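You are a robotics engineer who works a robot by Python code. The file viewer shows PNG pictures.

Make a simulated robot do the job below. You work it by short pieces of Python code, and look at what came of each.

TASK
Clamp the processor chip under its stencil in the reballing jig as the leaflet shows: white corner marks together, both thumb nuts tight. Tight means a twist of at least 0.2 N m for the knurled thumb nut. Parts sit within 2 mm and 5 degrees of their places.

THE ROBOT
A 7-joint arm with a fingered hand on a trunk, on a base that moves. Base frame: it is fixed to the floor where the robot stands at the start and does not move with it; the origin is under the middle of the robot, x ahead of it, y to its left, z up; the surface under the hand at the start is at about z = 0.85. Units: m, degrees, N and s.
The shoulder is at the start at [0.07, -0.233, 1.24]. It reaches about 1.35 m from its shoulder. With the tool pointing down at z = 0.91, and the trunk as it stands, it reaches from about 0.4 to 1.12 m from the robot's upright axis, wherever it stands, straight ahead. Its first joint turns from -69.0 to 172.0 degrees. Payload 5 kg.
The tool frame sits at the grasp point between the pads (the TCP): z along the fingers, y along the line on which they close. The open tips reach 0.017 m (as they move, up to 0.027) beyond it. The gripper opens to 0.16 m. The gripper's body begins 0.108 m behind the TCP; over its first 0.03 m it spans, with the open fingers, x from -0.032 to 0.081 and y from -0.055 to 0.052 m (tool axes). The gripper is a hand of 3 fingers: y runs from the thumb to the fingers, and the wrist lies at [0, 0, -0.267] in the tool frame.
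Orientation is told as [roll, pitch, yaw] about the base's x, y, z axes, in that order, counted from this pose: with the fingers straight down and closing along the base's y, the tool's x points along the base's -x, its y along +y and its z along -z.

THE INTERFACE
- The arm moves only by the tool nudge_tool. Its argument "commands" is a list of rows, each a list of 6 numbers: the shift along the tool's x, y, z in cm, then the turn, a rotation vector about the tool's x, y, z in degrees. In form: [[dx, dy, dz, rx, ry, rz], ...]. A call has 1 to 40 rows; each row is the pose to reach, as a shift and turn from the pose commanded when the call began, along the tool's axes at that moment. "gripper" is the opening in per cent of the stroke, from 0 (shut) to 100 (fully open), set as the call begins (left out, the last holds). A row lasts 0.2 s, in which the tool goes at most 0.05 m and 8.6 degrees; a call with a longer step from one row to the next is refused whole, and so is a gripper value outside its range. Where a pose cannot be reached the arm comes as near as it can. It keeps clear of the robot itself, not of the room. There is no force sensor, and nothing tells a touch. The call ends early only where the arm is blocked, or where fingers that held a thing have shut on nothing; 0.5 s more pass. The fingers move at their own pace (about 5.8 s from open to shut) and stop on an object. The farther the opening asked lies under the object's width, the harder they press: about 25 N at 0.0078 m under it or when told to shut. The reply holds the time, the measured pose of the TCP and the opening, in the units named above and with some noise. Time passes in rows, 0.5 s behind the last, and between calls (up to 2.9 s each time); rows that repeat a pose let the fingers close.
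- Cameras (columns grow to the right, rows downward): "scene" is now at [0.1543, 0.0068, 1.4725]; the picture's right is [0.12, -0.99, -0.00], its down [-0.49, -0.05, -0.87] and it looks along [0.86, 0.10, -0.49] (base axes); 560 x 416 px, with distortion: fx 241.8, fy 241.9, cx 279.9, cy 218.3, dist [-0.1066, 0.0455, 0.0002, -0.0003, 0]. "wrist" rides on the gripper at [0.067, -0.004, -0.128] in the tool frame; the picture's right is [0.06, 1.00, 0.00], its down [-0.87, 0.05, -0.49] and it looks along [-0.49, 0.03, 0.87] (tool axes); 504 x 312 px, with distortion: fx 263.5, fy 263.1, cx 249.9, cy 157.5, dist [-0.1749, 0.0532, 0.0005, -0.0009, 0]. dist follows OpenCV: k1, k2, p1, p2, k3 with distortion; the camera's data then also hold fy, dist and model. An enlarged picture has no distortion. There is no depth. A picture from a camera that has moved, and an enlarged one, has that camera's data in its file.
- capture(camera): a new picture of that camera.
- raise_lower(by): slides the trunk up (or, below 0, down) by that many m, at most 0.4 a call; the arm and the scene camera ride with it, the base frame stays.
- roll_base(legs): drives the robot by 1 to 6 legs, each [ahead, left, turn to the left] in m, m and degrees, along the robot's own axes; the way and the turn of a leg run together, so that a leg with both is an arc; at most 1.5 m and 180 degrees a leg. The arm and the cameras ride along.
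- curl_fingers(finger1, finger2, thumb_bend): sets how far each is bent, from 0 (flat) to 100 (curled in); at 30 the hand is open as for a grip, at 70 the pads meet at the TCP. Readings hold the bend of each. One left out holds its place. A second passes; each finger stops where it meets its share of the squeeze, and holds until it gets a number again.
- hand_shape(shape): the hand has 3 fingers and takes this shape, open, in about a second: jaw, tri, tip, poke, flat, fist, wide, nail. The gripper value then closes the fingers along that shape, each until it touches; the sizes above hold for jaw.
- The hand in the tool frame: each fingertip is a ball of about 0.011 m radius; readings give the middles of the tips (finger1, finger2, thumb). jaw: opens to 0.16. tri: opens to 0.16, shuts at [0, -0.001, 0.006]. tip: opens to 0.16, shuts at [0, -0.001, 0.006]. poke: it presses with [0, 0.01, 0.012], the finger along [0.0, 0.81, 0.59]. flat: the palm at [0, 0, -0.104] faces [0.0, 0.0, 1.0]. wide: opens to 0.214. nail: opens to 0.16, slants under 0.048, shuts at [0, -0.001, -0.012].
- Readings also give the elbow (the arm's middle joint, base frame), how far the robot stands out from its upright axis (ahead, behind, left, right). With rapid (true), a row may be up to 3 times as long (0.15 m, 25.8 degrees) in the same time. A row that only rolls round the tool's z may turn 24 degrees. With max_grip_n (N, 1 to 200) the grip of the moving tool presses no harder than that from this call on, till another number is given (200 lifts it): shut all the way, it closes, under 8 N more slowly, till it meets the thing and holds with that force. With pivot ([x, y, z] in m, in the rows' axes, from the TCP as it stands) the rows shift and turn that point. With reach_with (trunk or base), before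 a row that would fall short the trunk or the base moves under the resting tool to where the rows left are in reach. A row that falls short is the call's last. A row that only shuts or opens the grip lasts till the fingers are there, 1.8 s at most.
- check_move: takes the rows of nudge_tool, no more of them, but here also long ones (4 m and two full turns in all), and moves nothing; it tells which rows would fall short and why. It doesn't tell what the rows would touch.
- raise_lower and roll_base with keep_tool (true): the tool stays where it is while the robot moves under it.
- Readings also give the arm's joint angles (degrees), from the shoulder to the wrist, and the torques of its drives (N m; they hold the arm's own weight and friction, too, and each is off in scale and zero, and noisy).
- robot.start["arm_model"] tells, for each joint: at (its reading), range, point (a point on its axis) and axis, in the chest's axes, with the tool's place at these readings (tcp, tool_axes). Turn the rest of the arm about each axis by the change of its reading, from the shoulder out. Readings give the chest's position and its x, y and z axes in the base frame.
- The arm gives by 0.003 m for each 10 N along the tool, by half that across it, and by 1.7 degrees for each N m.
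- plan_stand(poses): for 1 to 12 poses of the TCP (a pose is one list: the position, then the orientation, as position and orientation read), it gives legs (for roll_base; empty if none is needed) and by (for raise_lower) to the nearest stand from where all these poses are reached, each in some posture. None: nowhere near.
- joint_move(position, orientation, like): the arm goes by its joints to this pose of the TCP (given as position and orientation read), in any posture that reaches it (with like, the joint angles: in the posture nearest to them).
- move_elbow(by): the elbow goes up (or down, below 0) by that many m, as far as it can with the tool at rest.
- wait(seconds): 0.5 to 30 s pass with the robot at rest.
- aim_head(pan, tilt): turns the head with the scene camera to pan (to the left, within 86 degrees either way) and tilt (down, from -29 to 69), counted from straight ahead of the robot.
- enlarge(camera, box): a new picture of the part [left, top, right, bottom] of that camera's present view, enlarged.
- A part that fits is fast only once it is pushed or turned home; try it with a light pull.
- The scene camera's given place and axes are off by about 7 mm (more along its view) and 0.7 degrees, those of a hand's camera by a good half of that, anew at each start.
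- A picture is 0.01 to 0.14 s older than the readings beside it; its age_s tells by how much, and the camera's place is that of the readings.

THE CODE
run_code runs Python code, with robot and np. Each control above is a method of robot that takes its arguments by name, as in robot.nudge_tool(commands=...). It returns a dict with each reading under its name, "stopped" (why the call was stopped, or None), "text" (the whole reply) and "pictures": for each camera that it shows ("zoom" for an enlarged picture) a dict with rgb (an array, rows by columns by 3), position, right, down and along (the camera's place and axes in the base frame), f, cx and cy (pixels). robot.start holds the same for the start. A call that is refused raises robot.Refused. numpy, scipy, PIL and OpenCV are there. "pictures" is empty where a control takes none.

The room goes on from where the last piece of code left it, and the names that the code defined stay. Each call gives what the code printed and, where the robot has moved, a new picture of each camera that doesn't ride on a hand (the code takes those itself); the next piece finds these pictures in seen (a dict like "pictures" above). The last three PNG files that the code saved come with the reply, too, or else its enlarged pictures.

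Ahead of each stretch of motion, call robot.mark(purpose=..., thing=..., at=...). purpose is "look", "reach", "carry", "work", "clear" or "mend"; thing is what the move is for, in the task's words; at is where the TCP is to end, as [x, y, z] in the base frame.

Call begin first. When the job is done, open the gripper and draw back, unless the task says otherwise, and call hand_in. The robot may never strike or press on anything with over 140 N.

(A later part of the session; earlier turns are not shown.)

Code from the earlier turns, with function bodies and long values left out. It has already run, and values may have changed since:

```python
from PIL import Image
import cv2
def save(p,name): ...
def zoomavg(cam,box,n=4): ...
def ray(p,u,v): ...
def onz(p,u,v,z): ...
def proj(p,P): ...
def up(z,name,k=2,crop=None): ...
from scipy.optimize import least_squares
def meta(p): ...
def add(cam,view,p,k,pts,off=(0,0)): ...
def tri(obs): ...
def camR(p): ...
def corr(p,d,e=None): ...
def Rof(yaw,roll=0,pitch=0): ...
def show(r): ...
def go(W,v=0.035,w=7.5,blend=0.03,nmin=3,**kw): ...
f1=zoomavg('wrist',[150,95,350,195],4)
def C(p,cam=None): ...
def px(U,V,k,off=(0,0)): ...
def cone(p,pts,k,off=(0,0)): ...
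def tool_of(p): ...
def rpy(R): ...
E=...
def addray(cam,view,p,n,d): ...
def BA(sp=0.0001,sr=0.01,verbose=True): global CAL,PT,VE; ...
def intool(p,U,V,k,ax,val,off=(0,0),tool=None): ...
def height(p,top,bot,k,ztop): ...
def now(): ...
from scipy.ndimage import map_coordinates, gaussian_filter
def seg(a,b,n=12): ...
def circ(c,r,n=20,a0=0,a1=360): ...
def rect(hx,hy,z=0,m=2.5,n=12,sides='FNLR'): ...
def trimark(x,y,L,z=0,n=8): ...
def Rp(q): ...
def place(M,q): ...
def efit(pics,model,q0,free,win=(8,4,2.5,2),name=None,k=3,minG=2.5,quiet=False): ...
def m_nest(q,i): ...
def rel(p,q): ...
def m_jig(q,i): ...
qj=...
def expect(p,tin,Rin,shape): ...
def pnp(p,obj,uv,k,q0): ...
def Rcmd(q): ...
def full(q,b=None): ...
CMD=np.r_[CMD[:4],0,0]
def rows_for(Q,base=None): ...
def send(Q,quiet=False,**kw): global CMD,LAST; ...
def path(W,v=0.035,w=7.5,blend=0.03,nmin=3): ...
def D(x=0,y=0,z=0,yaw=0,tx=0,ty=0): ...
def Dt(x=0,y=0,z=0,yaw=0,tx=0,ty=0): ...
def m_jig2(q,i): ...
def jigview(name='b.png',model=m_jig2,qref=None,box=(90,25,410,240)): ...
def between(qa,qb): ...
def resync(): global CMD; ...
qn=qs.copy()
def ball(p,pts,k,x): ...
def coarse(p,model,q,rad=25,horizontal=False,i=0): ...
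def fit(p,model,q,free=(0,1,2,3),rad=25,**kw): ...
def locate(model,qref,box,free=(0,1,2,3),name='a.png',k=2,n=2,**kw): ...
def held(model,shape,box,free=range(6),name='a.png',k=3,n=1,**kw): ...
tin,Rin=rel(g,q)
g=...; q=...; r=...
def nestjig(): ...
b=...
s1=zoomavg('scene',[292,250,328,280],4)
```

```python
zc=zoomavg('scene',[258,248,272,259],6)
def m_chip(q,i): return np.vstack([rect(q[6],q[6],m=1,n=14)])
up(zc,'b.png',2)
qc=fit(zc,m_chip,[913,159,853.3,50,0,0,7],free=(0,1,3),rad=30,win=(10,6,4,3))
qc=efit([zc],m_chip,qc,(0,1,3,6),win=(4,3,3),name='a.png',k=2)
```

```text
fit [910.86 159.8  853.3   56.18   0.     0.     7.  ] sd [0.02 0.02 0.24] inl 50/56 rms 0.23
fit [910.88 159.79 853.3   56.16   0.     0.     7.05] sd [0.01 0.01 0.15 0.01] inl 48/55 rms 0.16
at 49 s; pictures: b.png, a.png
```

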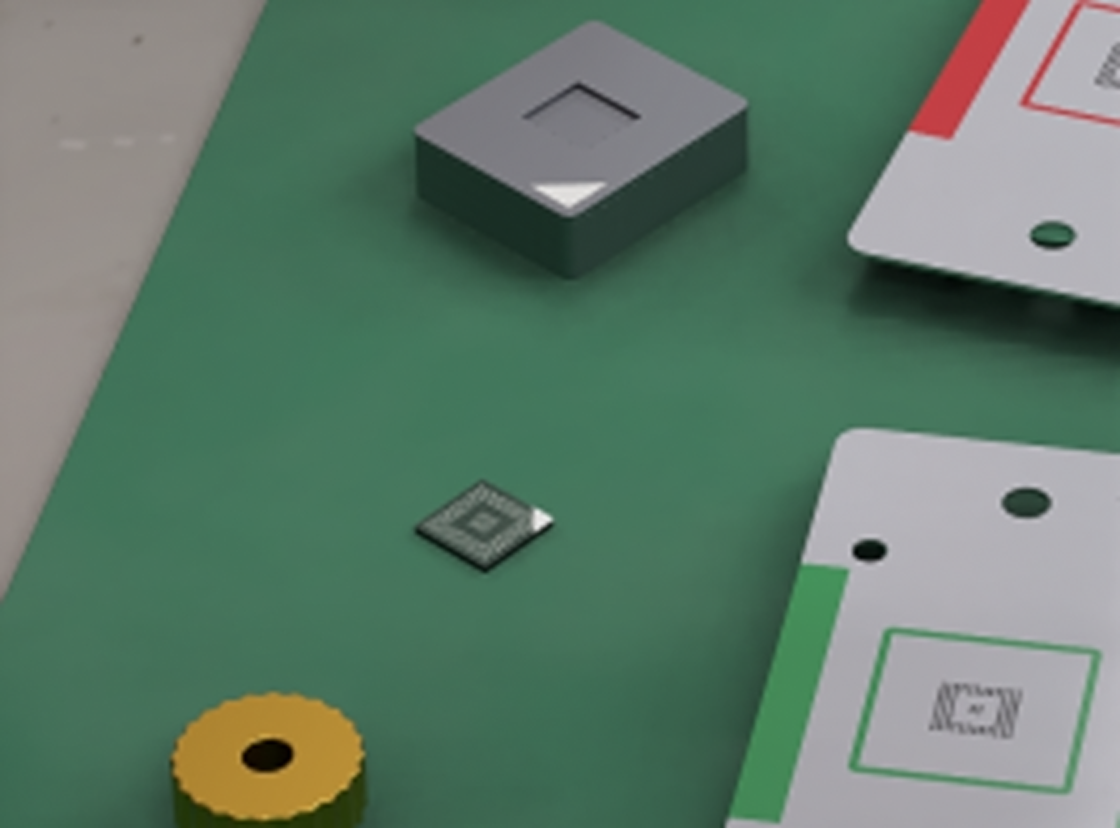

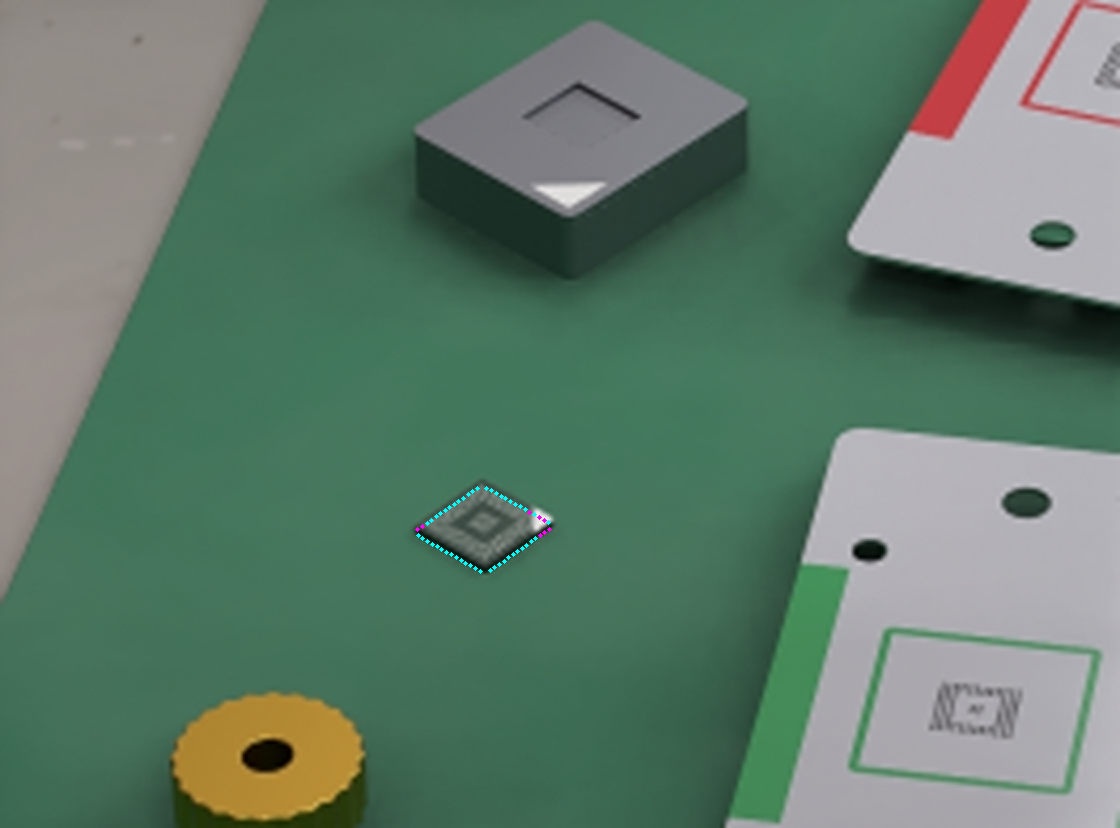

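```python
CMD=CMD+np.array([-.0024,-.0008,.0005,0,0,0])
robot.mark(purpose='clear',thing='gold chip nest',at=[0.8654,-0.0286,0.905])
send([CMD.copy()]+list(path([D(0,0,36)],v=.016)),gripper=24)
gN=zoomavg('wrist',[205,80,300,150],3); gj=zoomavg('wrist',[130,10,370,200],3)
qN=fit(gN,m_nest,np.r_[qj[:2],876,qj[3],0,0,qn[6:]],range(6),name='a.png',k=2); qjj=fit(gj,m_jig2,qj); print(between(qN,qjj).round(2))
robot.mark(purpose='reach',thing='processor chip',at=[0.9178,0.166,0.850])
go([[.880,.03,.915,12],[.9178,.166,.905,56],[.9178,.166,.868,56]],w=8,gripper=13)
qc[:2]=[912.5,160]
g,q,Tt=locate(m_chip,qc,[215,105,290,160],free=(0,1,3),name='b.png',k=3,rad=35)
m,a,p=now(); up(p,'c.png',2)
```

```text
t 51.5 pos [0.8681, -0.0297, 0.9053] ori [0.0, 0.1, -2.8] open 0.0358 stopped None
 cmd [ 0.8654 -0.0286  0.9053 -2.9     0.      0.    ] tips [[0.0148, 0.0302, -0.0112], [-0.0141, 0.0296, -0.0104], [-0.0005, -0.0317, -0.0132]] bend [65.0, 65.0, 50.0]
 q [106.1, 15.9, -113.9, 82.3, -72.9, 17.6, 68.7] tau [51.38, -0.48, 13.07, -7.21, -0.07, 0.04, 0.38]
fit [867.52 -28.9  876.63  -2.99  -1.22  -0.14  19.98  17.02  18.14  15.1    8.25] sd [0.05 0.01 0.1  0.04 0.26 0.41] inl 60/60 rms 0.28
fit [866.99 -28.51 870.47  -2.95   0.     0.    62.01  33.01  20.51  17.55  29.08  25.66   8.7 ] sd [0.02 0.02 0.05 0.03] inl 93/103 rms 0.18
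[ 0.55 -0.36  6.15 -0.05 -1.22 -0.14]
t 54.6 pos [0.919, 0.1646, 0.8688] ori [-0.1, 0.2, 56.1] open 0.0196 stopped None
 cmd [ 0.9178  0.166   0.868  56.      0.      0.    ] tips [[0.0152, 0.021, -0.0121], [-0.0152, 0.0204, -0.012], [-0.0004, -0.0216, -0.0136]] bend [70.0, 71.0, 56.0]
 q [104.8, -7.9, -125.5, 58.4, -64.3, 31.2, 12.7] tau [53.61, 6.82, 9.06, -12.38, 0.14, -0.18, 0.45]
fit [912.68 161.13 853.3   55.95   0.     0.     7.05] sd [0.01 0.01 0.12] inl 56/56 rms 0.34
true tcp [0.9193 0.1651 0.8679] rpy [-0.06 -0.09 56.15] true-cmd [ 1.5 -0.9 -0.1] part in tool [ 8.11  2.83 14.59]
at 55 s; pictures: scene, a.png, b.png, c.png
```

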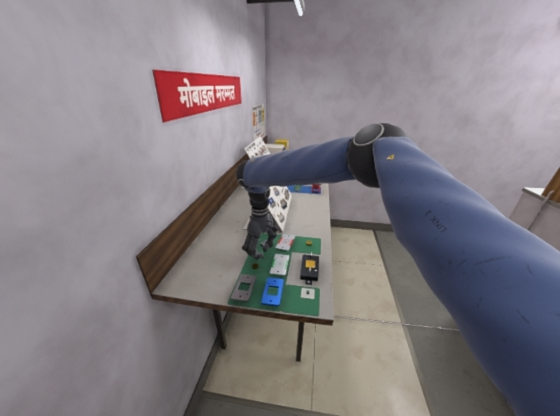

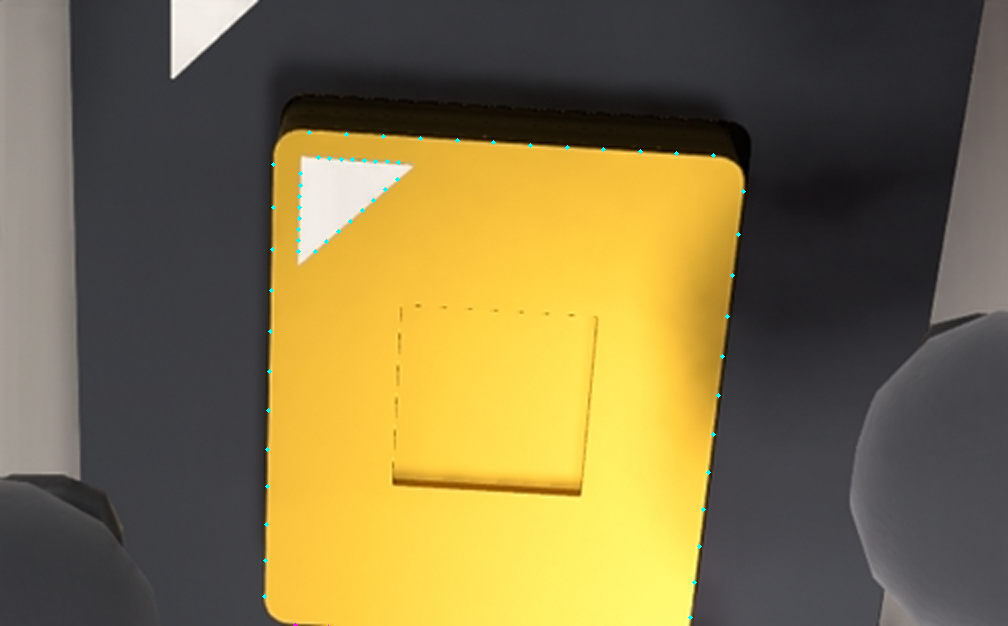

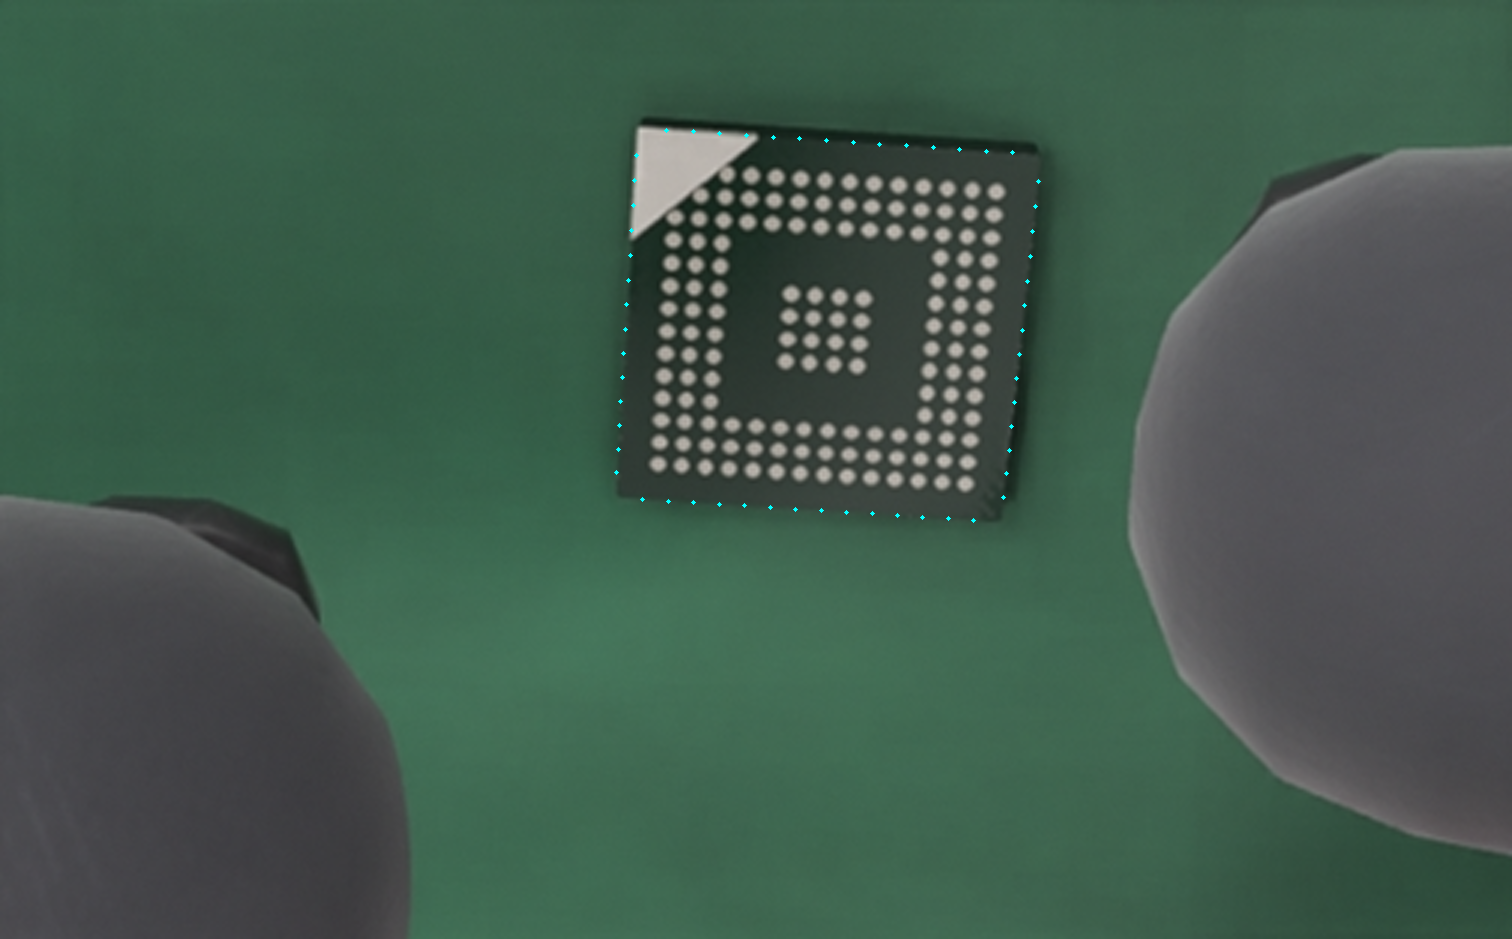

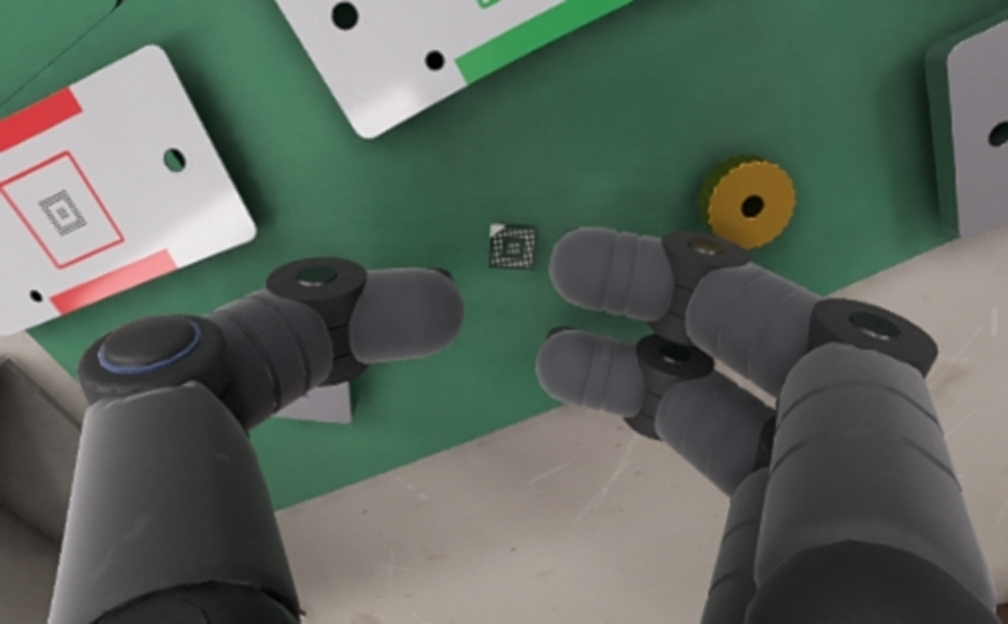

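```python
print('pocket',[ (Rp(qN).T@(onz(C(gN),*px(U,V,2),qN[2]/1000)*1000-qN[:3]))[:2].round(2) for U,V in [(402,305),(598,316),(581,496),(392,484)]])
GRID=np.array([(i-6.5,j-6.5,0) for i in range(14) for j in range(14) if (max(abs(i-6.5),abs(j-6.5))>4 or max(abs(i-6.5),abs(j-6.5))<2) and i+j>2],float)
from scipy.ndimage import maximum_filter
def dots(p):
    im=np.asarray(p['rgb'],float)[...,0]; return im
def chipdots(p,q0,free=range(6),name=None,k=3):
    c=C(p); q=np.array(q0,float); free=list(free)
    pr=lambda q:proj(c,((GRID*q[7])@Rp(q).T+q[:3])/1000)
    sp=np.linalg.norm(pr(q)[0]-pr(q)[1]); im=np.asarray(p['rgb'],float)[...,0]
    d=gaussian_filter(im,sp*.18)-gaussian_filter(im,sp*.5); v,u=np.nonzero((d==maximum_filter(d,int(sp*.6)|1))&(d>5)); ok=(u>1)&(v>1)&(u<d.shape[1]-2)&(v<d.shape[0]-2); u,v=u[ok],v[ok]
    B=np.c_[u+(d[v,u-1]-d[v,u+1])/(2*(d[v,u-1]-2*d[v,u]+d[v,u+1])),v+(d[v-1,u]-d[v+1,u])/(2*(d[v-1,u]-2*d[v,u]+d[v+1,u]))]
    for th in (.5,.4,.25,.15):
        uv=pr(q); dd=np.linalg.norm(uv[:,None]-B[None],axis=2); j=dd.argmin(1); ok=dd.min(1)<th*sp
        def res(x):
            qq=q.copy(); qq[free]=x; return (pr(qq)-B[j])[ok].ravel()
        s=least_squares(res,q[free],loss='cauchy',f_scale=.3); q[free]=s.x
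    sd=np.sqrt(np.diag(np.linalg.pinv(s.jac.T@s.jac)))*s.fun.std(); print('dots',q.round(3),sd.round(2),ok.sum(),'/',len(ok),s.fun.std().round(2))
    if name:
        im=cv2.resize(np.asarray(p['rgb']).clip(0,255).astype('uint8'),None,fx=k,fy=k,interpolation=cv2.INTER_CUBIC)
        for (u,v),g_ in zip(pr(q),ok): cv2.circle(im,(int(round((u+.5)*k-.5)),int(round((v+.5)*k-.5))),2,(0,0,255) if g_ else (255,0,255),-1)
        Image.fromarray(im).save(name)
    return q
q=efit([g],m_chip,np.r_[q[:6],7.0],range(4),win=(3,2,2)); q=chipdots(g,np.r_[q,.85],(0,1,3,7)); t=rel(g,q)[0]; print(t)
qc=np.r_[qc[:3],q[3],0,0,7,.85]
T,R=tool_of(g); chipw=CMD[:3]+(q[:3]/1000-T)
yaw=q[3]+13; tg=chipw-Rof(yaw)@np.array([-.0081,.0005,0]); tg[2]=chipw[2]-.0013-.0023
print(tg)
robot.mark(purpose='reach',thing='processor chip',at=list(map(float,tg.round(4))))
go([[tg[0],tg[1],tg[2]+.007,yaw],[*tg,yaw]],v=.008,w=6,blend=.004)
g,q,Tt=locate(m_chip,qc,[195,165,305,240],free=(0,1,2,3),name='a.png',k=3,rad=25)
s1=zoomavg('scene',[250,240,282,266],4); up(s1,'b.png',2)
```

```text
pocket [array([-7.33, -7.28]), array([-7.44,  7.35]), array([7.31, 7.36]), array([ 7.26, -7.34])]
fit [912.44 160.64 854.61  55.87   0.     0.     7.  ] sd [0.03 0.06 0.17 0.12] inl 55/56 rms 0.32
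dots [912.421 160.674 854.611  55.896   0.      0.      7.      0.855] [0.   0.   0.01 0.  ] 142 / 142 0.09
[ 8.62809196  2.78699163 13.27799849]
[0.90825195 0.15266115 0.85110521]
t 56.1 pos [0.9103, 0.1509, 0.8518] ori [0.2, 0.1, 68.9] open 0.0196 stopped None
 cmd [ 0.9083  0.1527  0.8511 68.896   0.      0.    ] tips [[0.0152, 0.021, -0.0121], [-0.0152, 0.0204, -0.012], [-0.0004, -0.0216, -0.0136]] bend [70.0, 71.0, 56.0]
 q [104.2, -5.8, -125.2, 61.8, -63.0, 29.0, 1.4] tau [52.97, 5.07, 9.55, -11.82, 0.12, -0.13, 0.44]
fit [915.84 165.37 842.1   55.9    0.     0.     7.     0.85] sd [0.02 0.05 0.08 0.05] inl 24/24 rms 0.07
true tcp [0.9072 0.1458 0.8606] rpy [ 0.08 -0.03 68.93] true-cmd [-1.1 -6.8  9.5] part in tool [-15.14   0.11   7.36]
at 56 s; pictures: scene, a.png, b.png
```

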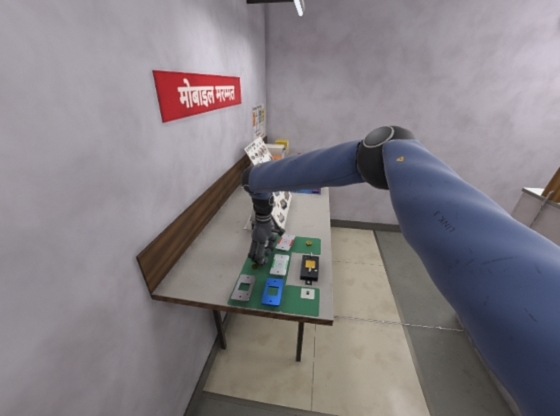

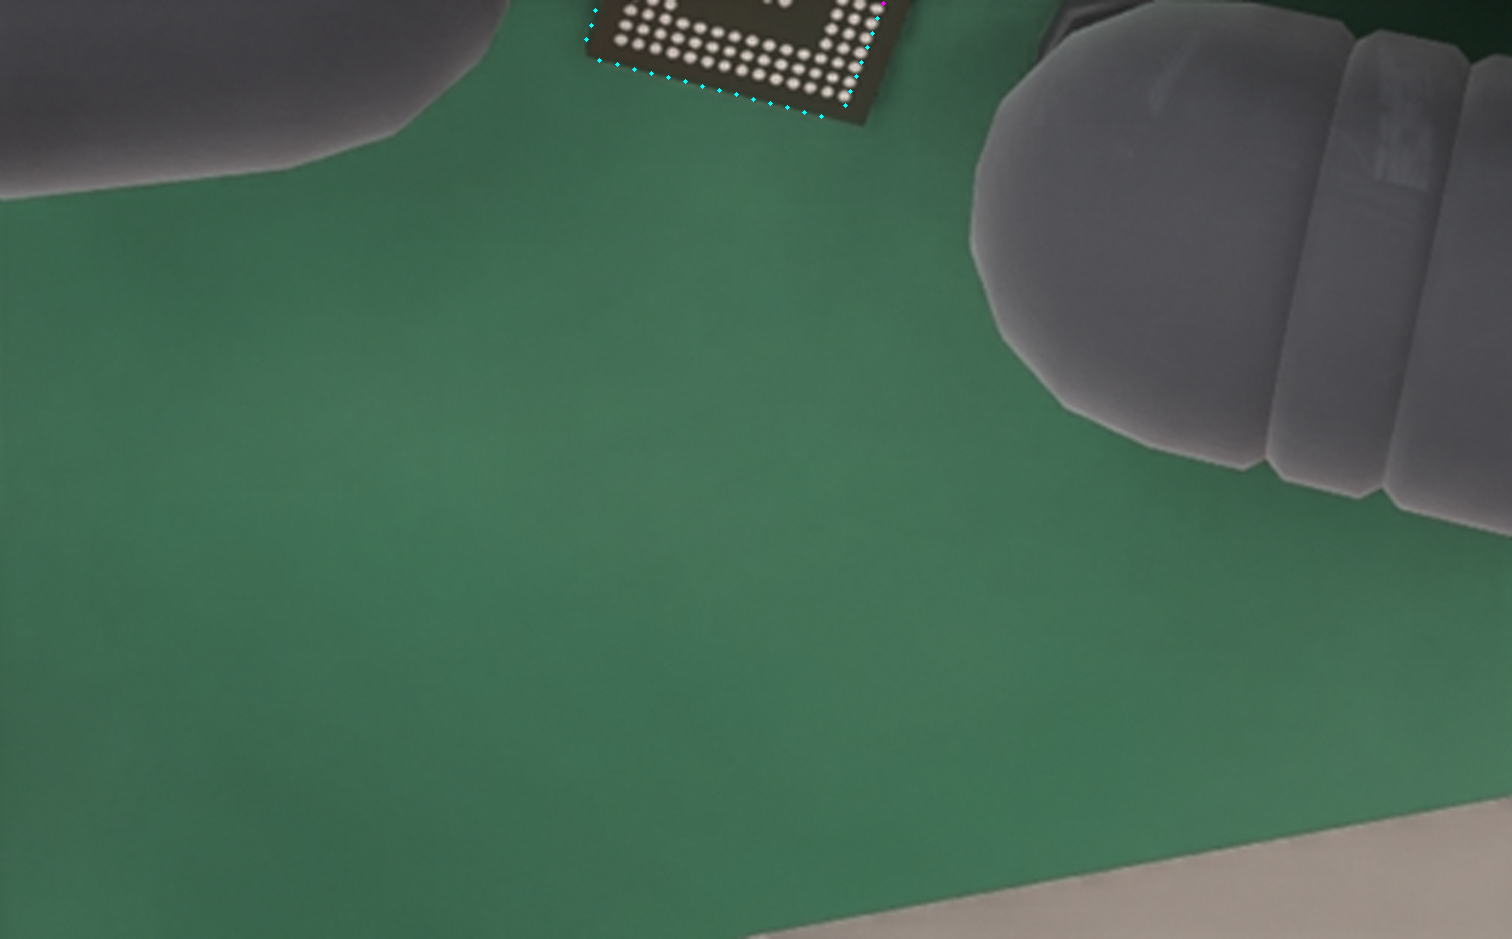

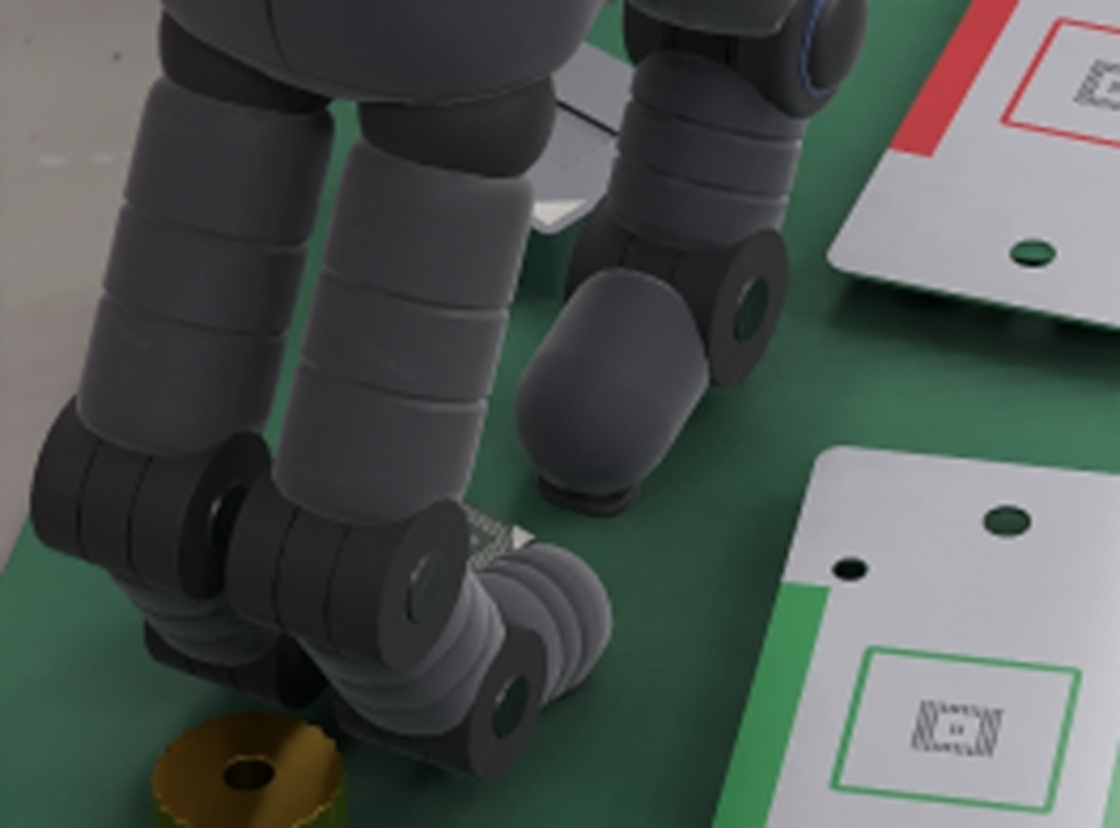

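```python
BC=[200,128,300,195]
def chipfit(qguess,name='a.png',n=2,free=(0,1,2,3)):
    g=zoomavg('wrist',BC,n); q=qguess(g) if callable(qguess) else qguess
    q=fit(g,lambda q,i:np.vstack([rect(7,7,m=1,n=14),trimark(-7,-7,4.2,n=10)]),q,(0,1,3),rad=30,quiet=True)
    q=chipdots(g,q,(0,1,3)); q=chipdots(g,q,free,name=name); t,Rr=rel(g,q); print('in tool',t.round(2),'yaw rel',(q[3]-rpy(tool_of(g)[1])[2]).round(2)); return g,q
qc[7]=.855
g,q=chipfit(qc)
```

```text
dots [912.978 159.009 853.3    55.916   0.      0.      7.      0.855] [0.   0.   0.01] 142 / 142 0.08
dots [912.992 159.054 853.222  55.915   0.      0.      7.      0.855] [0.   0.01 0.02 0.01] 142 / 142 0.08
in tool [-8.23  0.51 -3.77] yaw rel -13.02
at 56 s; pictures: a.png
```

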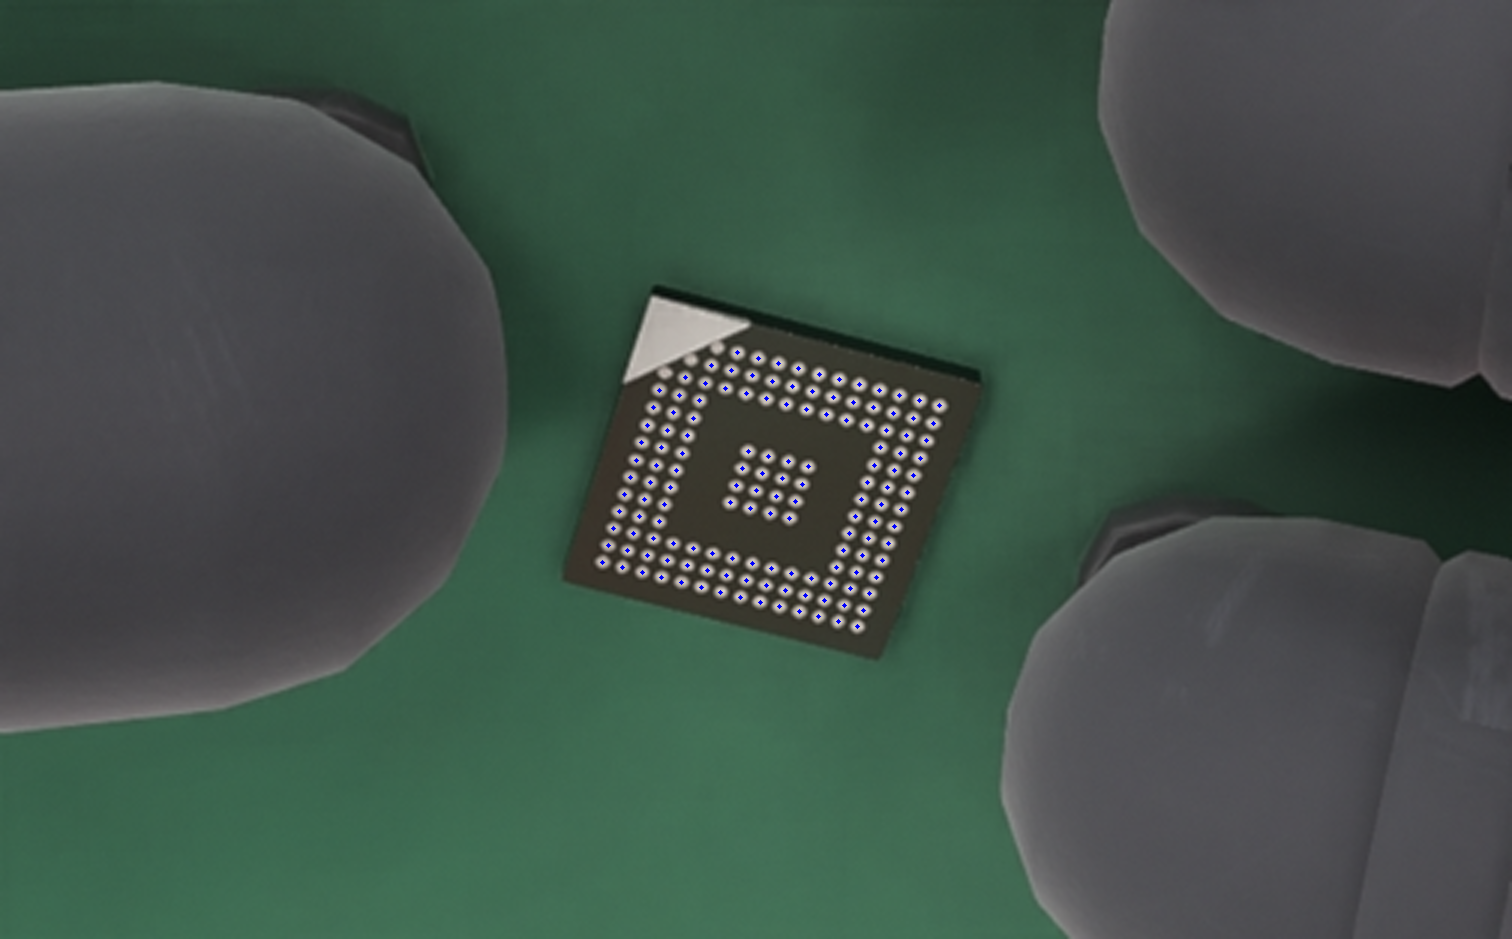

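```python
qc[7]=.8615
send([D(z=-.8),D(z=-1.5)])
g,q=chipfit(qc)
s1=zoomavg('scene',[258,247,276,261],4); up(s1,'b.png',2)
```

```text
t 56.7 pos [0.9104, 0.1511, 0.8513] ori [0.2, 0.1, 68.9] open 0.0199 stopped None
 cmd [ 0.9083  0.1527  0.8496 68.896   0.      0.    ] tips [[0.0152, 0.021, -0.0121], [-0.0152, 0.0204, -0.012], [-0.0004, -0.0216, -0.0136]] bend [70.0, 71.0, 56.0]
 q [104.1, -5.9, -125.2, 61.7, -63.0, 29.0, 1.4] tau [50.81, 3.62, 9.02, -11.03, 0.39, 0.12, 0.37]
dots [913.6   160.364 853.3    55.883   0.      0.      7.      0.862] [0.   0.   0.01] 142 / 142 0.08
dots [913.59  160.332 853.357  55.884   0.      0.      7.      0.862] [0.   0.01 0.02 0.01] 142 / 142 0.08
in tool [-8.55  0.48 -3.33] yaw rel -12.96
at 57 s; pictures: scene, a.png, b.png
```

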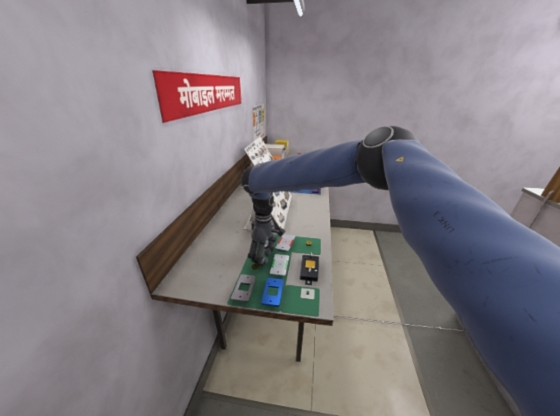

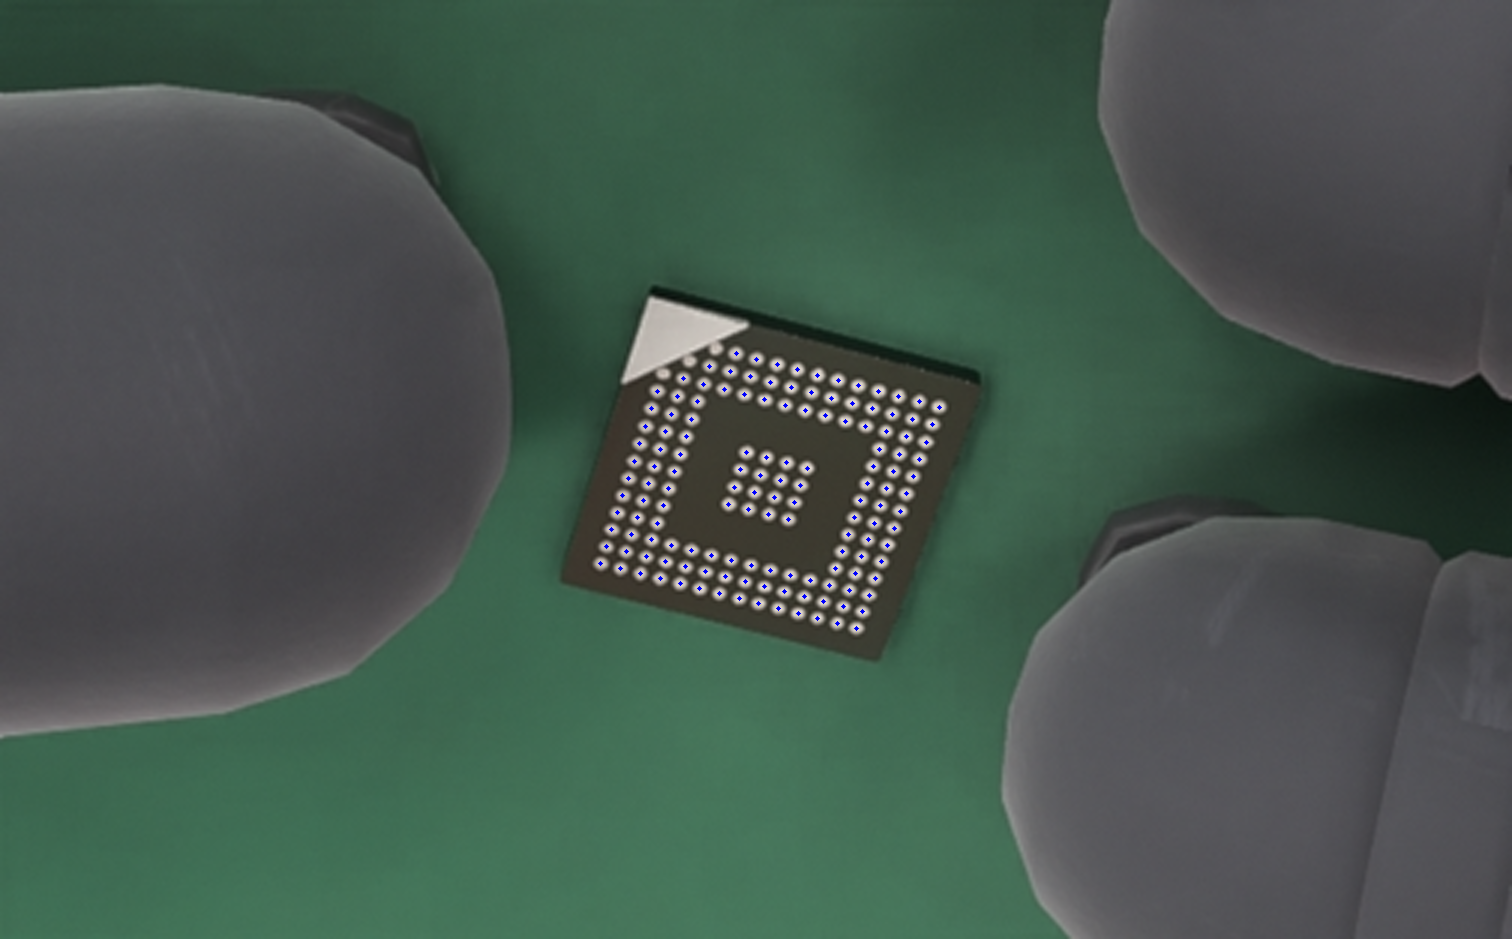

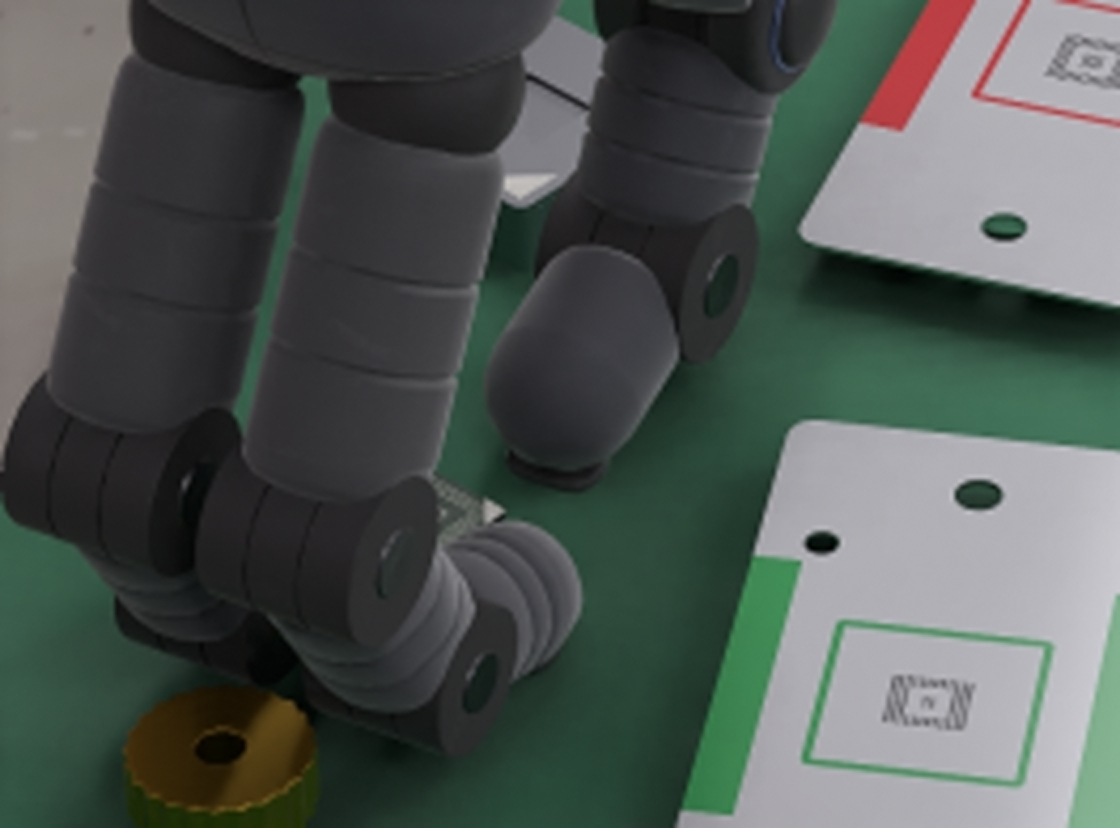

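```python
print(ball(g,[(160,85),(300,103),(418,168),(492,272),(512,380),(506,460),(451,580),(350,672),(225,713)],3,0))
print(ball(g,[(1215,517),(1115,555),(1040,630),(1008,715),(1002,800),(1035,900)],3,-.015))
print(ball(g,[(1105,30),(1099,120),(1140,232),(1228,320),(1340,364)],3,.015))
for z in (-.003,-.002): print(intool(g,1180,497,3,2,z),intool(g,330,92,3,2,z))
print(ball(f1,E['f1'],3,.015),ball(f1,E['f2'],3,-.015),ball(f1,E['th'],3,0))
n2=zoomavg('wrist',[255,150,300,185],6); n2b=dict(n2); n2b['rgb']=n2['rgb']*2; up(n2b,'a.png',2)
```

```text
(array([  0. , -21.4, -13.6]), np.float64(11.7))
(array([-15. ,  20.6, -12.6]), np.float64(10.3))
(array([ 15. ,  21.2, -12.2]), np.float64(10.2))
[-0.00817445  0.0175689  -0.003     ] [ 0.00791934 -0.01766011 -0.003     ]
[-0.00876151  0.01774001 -0.002     ] [ 0.00745633 -0.01776055 -0.002     ]
(array([15. , 40. ,  7.7]), np.float64(10.1)) (array([-15. ,  39.6,   5.4]), np.float64(10.3)) (array([  0. , -40.7,   5. ]), np.float64(12.1))
at 57 s; pictures: a.png
```

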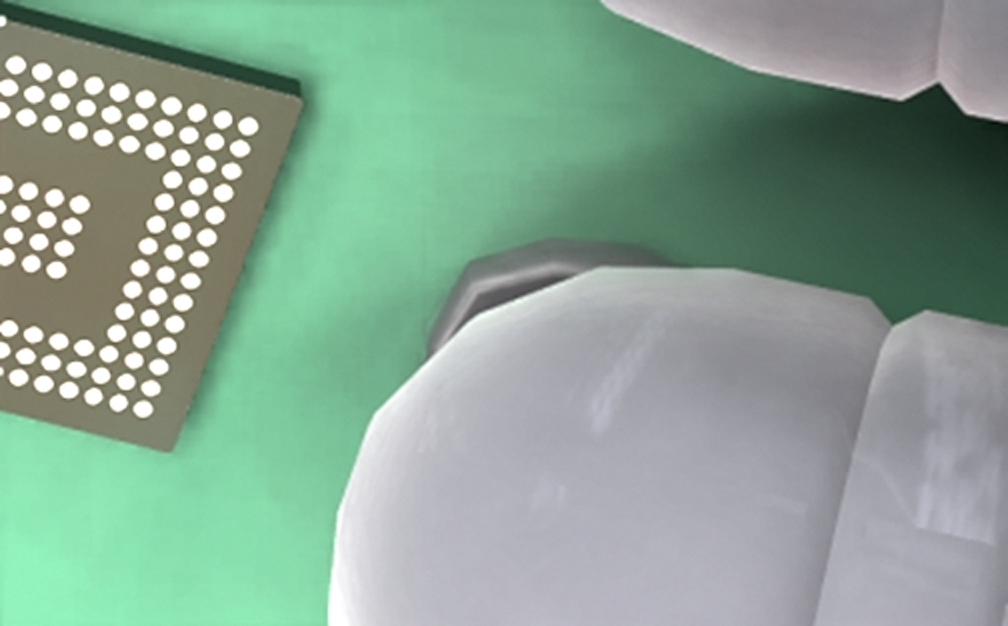

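```python
send([Dt(-.3,0,-.3,tx=1.0)]*6,gripper=0,max_grip_n=5)
g=zoomavg('wrist',BC,1); up(g,'a.png',3)
```

```text
t 58.2 pos [0.9108, 0.154, 0.8506] ori [-0.9, -0.2, 68.8] open 0.0035 stopped None
 cmd [ 0.9084  0.1529  0.8493 68.896   1.      0.    ] tips [[0.0145, 0.008, -0.0126], [-0.0155, 0.0139, -0.0107], [0.0005, -0.0146, -0.0133]] bend [75.0, 73.0, 60.0]
 q [104.3, -5.7, -125.0, 62.7, -62.7, 27.6, 2.2] tau [50.94, 7.01, 8.28, -10.57, -0.38, -0.44, 0.35]
at 58 s; pictures: scene, a.png
```

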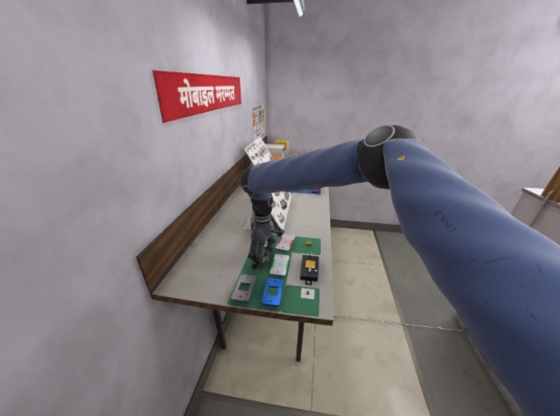

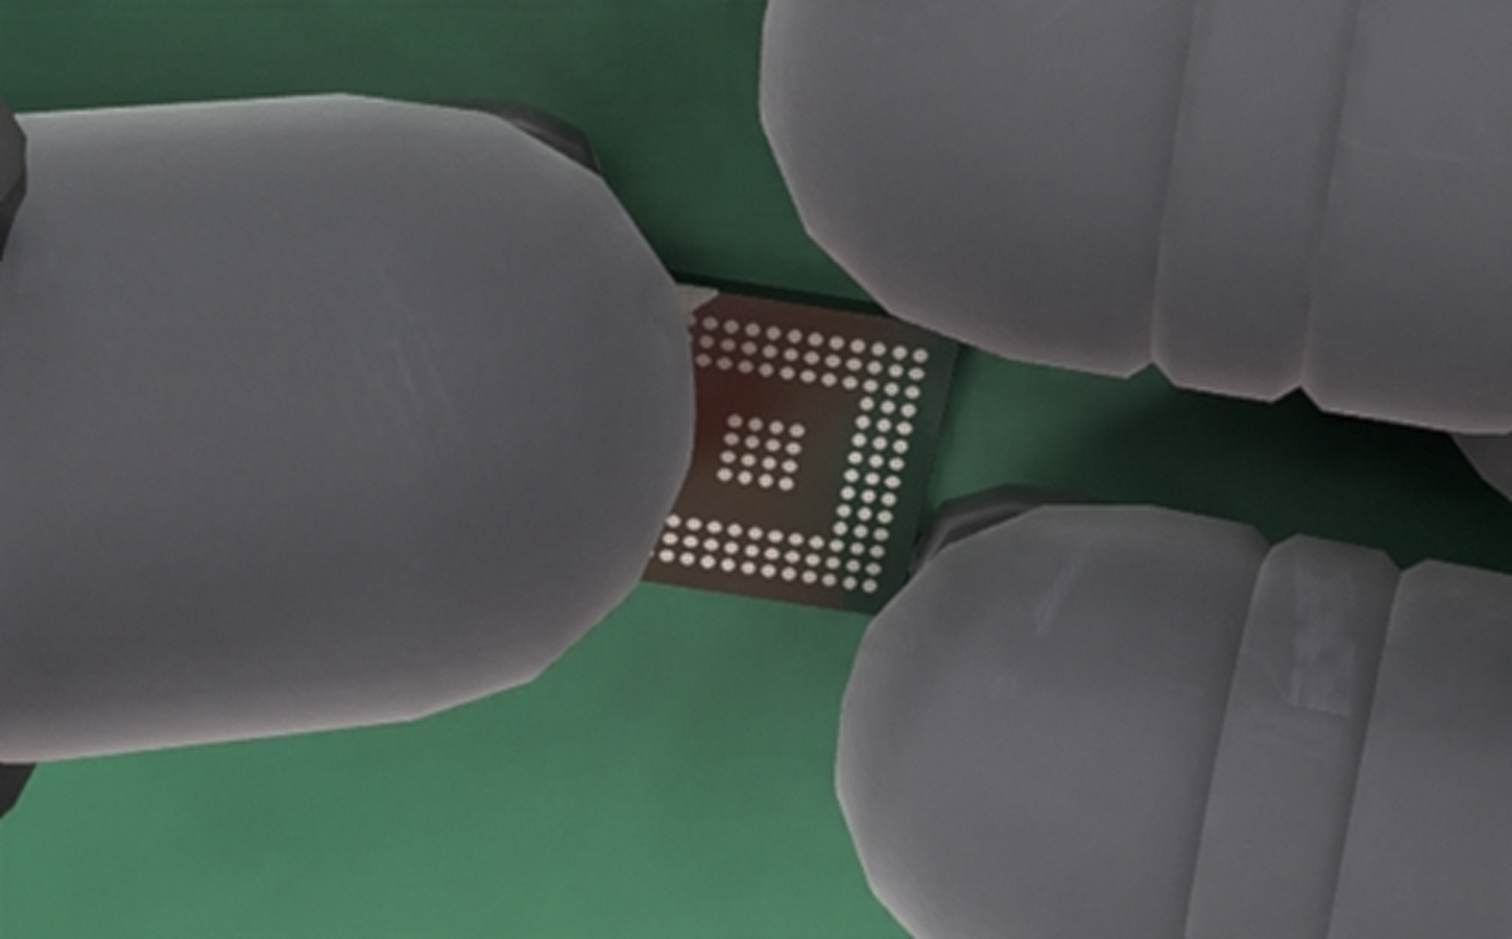

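```python
g=zoomavg('wrist',BC,2)
obj=np.array([(-6.5,6.5,0),(6.5,6.5,0),(-1.5,-1.5,0),(1.5,1.5,0)])*.8615; uv=np.array([px(U,V,3) for U,V in [(922,355),(870,585),(735,421),(787,484)]])
s=least_squares(lambda x:(proj(C(g),(obj@Rp([*x,0,0]).T+x[:3])/1000)-uv).ravel(),q[:4])
q=chipdots(g,np.r_[s.x,0,0,7,.8615]); tin,Rin=rel(g,q); print(tin)
robot.mark(purpose='carry',thing='processor chip',at=[0.858,-0.030,0.874])
r=send([D(z=1),D(z=2.5),D(z=4.5),D(z=7)])
g=zoomavg('wrist',BC,1); q=chipdots(g,expect(g,tin,Rin,[7,.8615]),name='a.png'); print(rel(g,q)[0])
```

```text
dots [911.246 159.333 853.082  62.874  -0.61   -0.098   7.      0.862] [0.01 0.03 0.05 0.02 0.05 0.05] 108 / 142 0.09
[-7.08171671  0.09254646 -3.1477717 ]
t 59.3 pos [0.91, 0.1522, 0.8568] ori [-1.0, -0.1, 68.8] open 0.0028 stopped None
 cmd [ 0.9084  0.1529  0.8563 68.896   1.      0.    ] tips [[0.0145, 0.008, -0.0126], [-0.0155, 0.0139, -0.0107], [0.0005, -0.0146, -0.0133]] bend [75.0, 73.0, 60.0]
 q [104.7, -5.6, -124.8, 62.9, -63.1, 27.8, 2.2] tau [52.45, 4.95, 9.5, -12.08, 0.0, -0.02, 0.38]
dots [913.255 159.382 858.46   62.71   -6.584  -0.017   7.      0.862] [0.01 0.04 0.06 0.02 0.06 0.06] 91 / 142 0.09
[-7.05301372 -0.12130866 -2.71831241]
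at 59 s; pictures: scene, a.png
```

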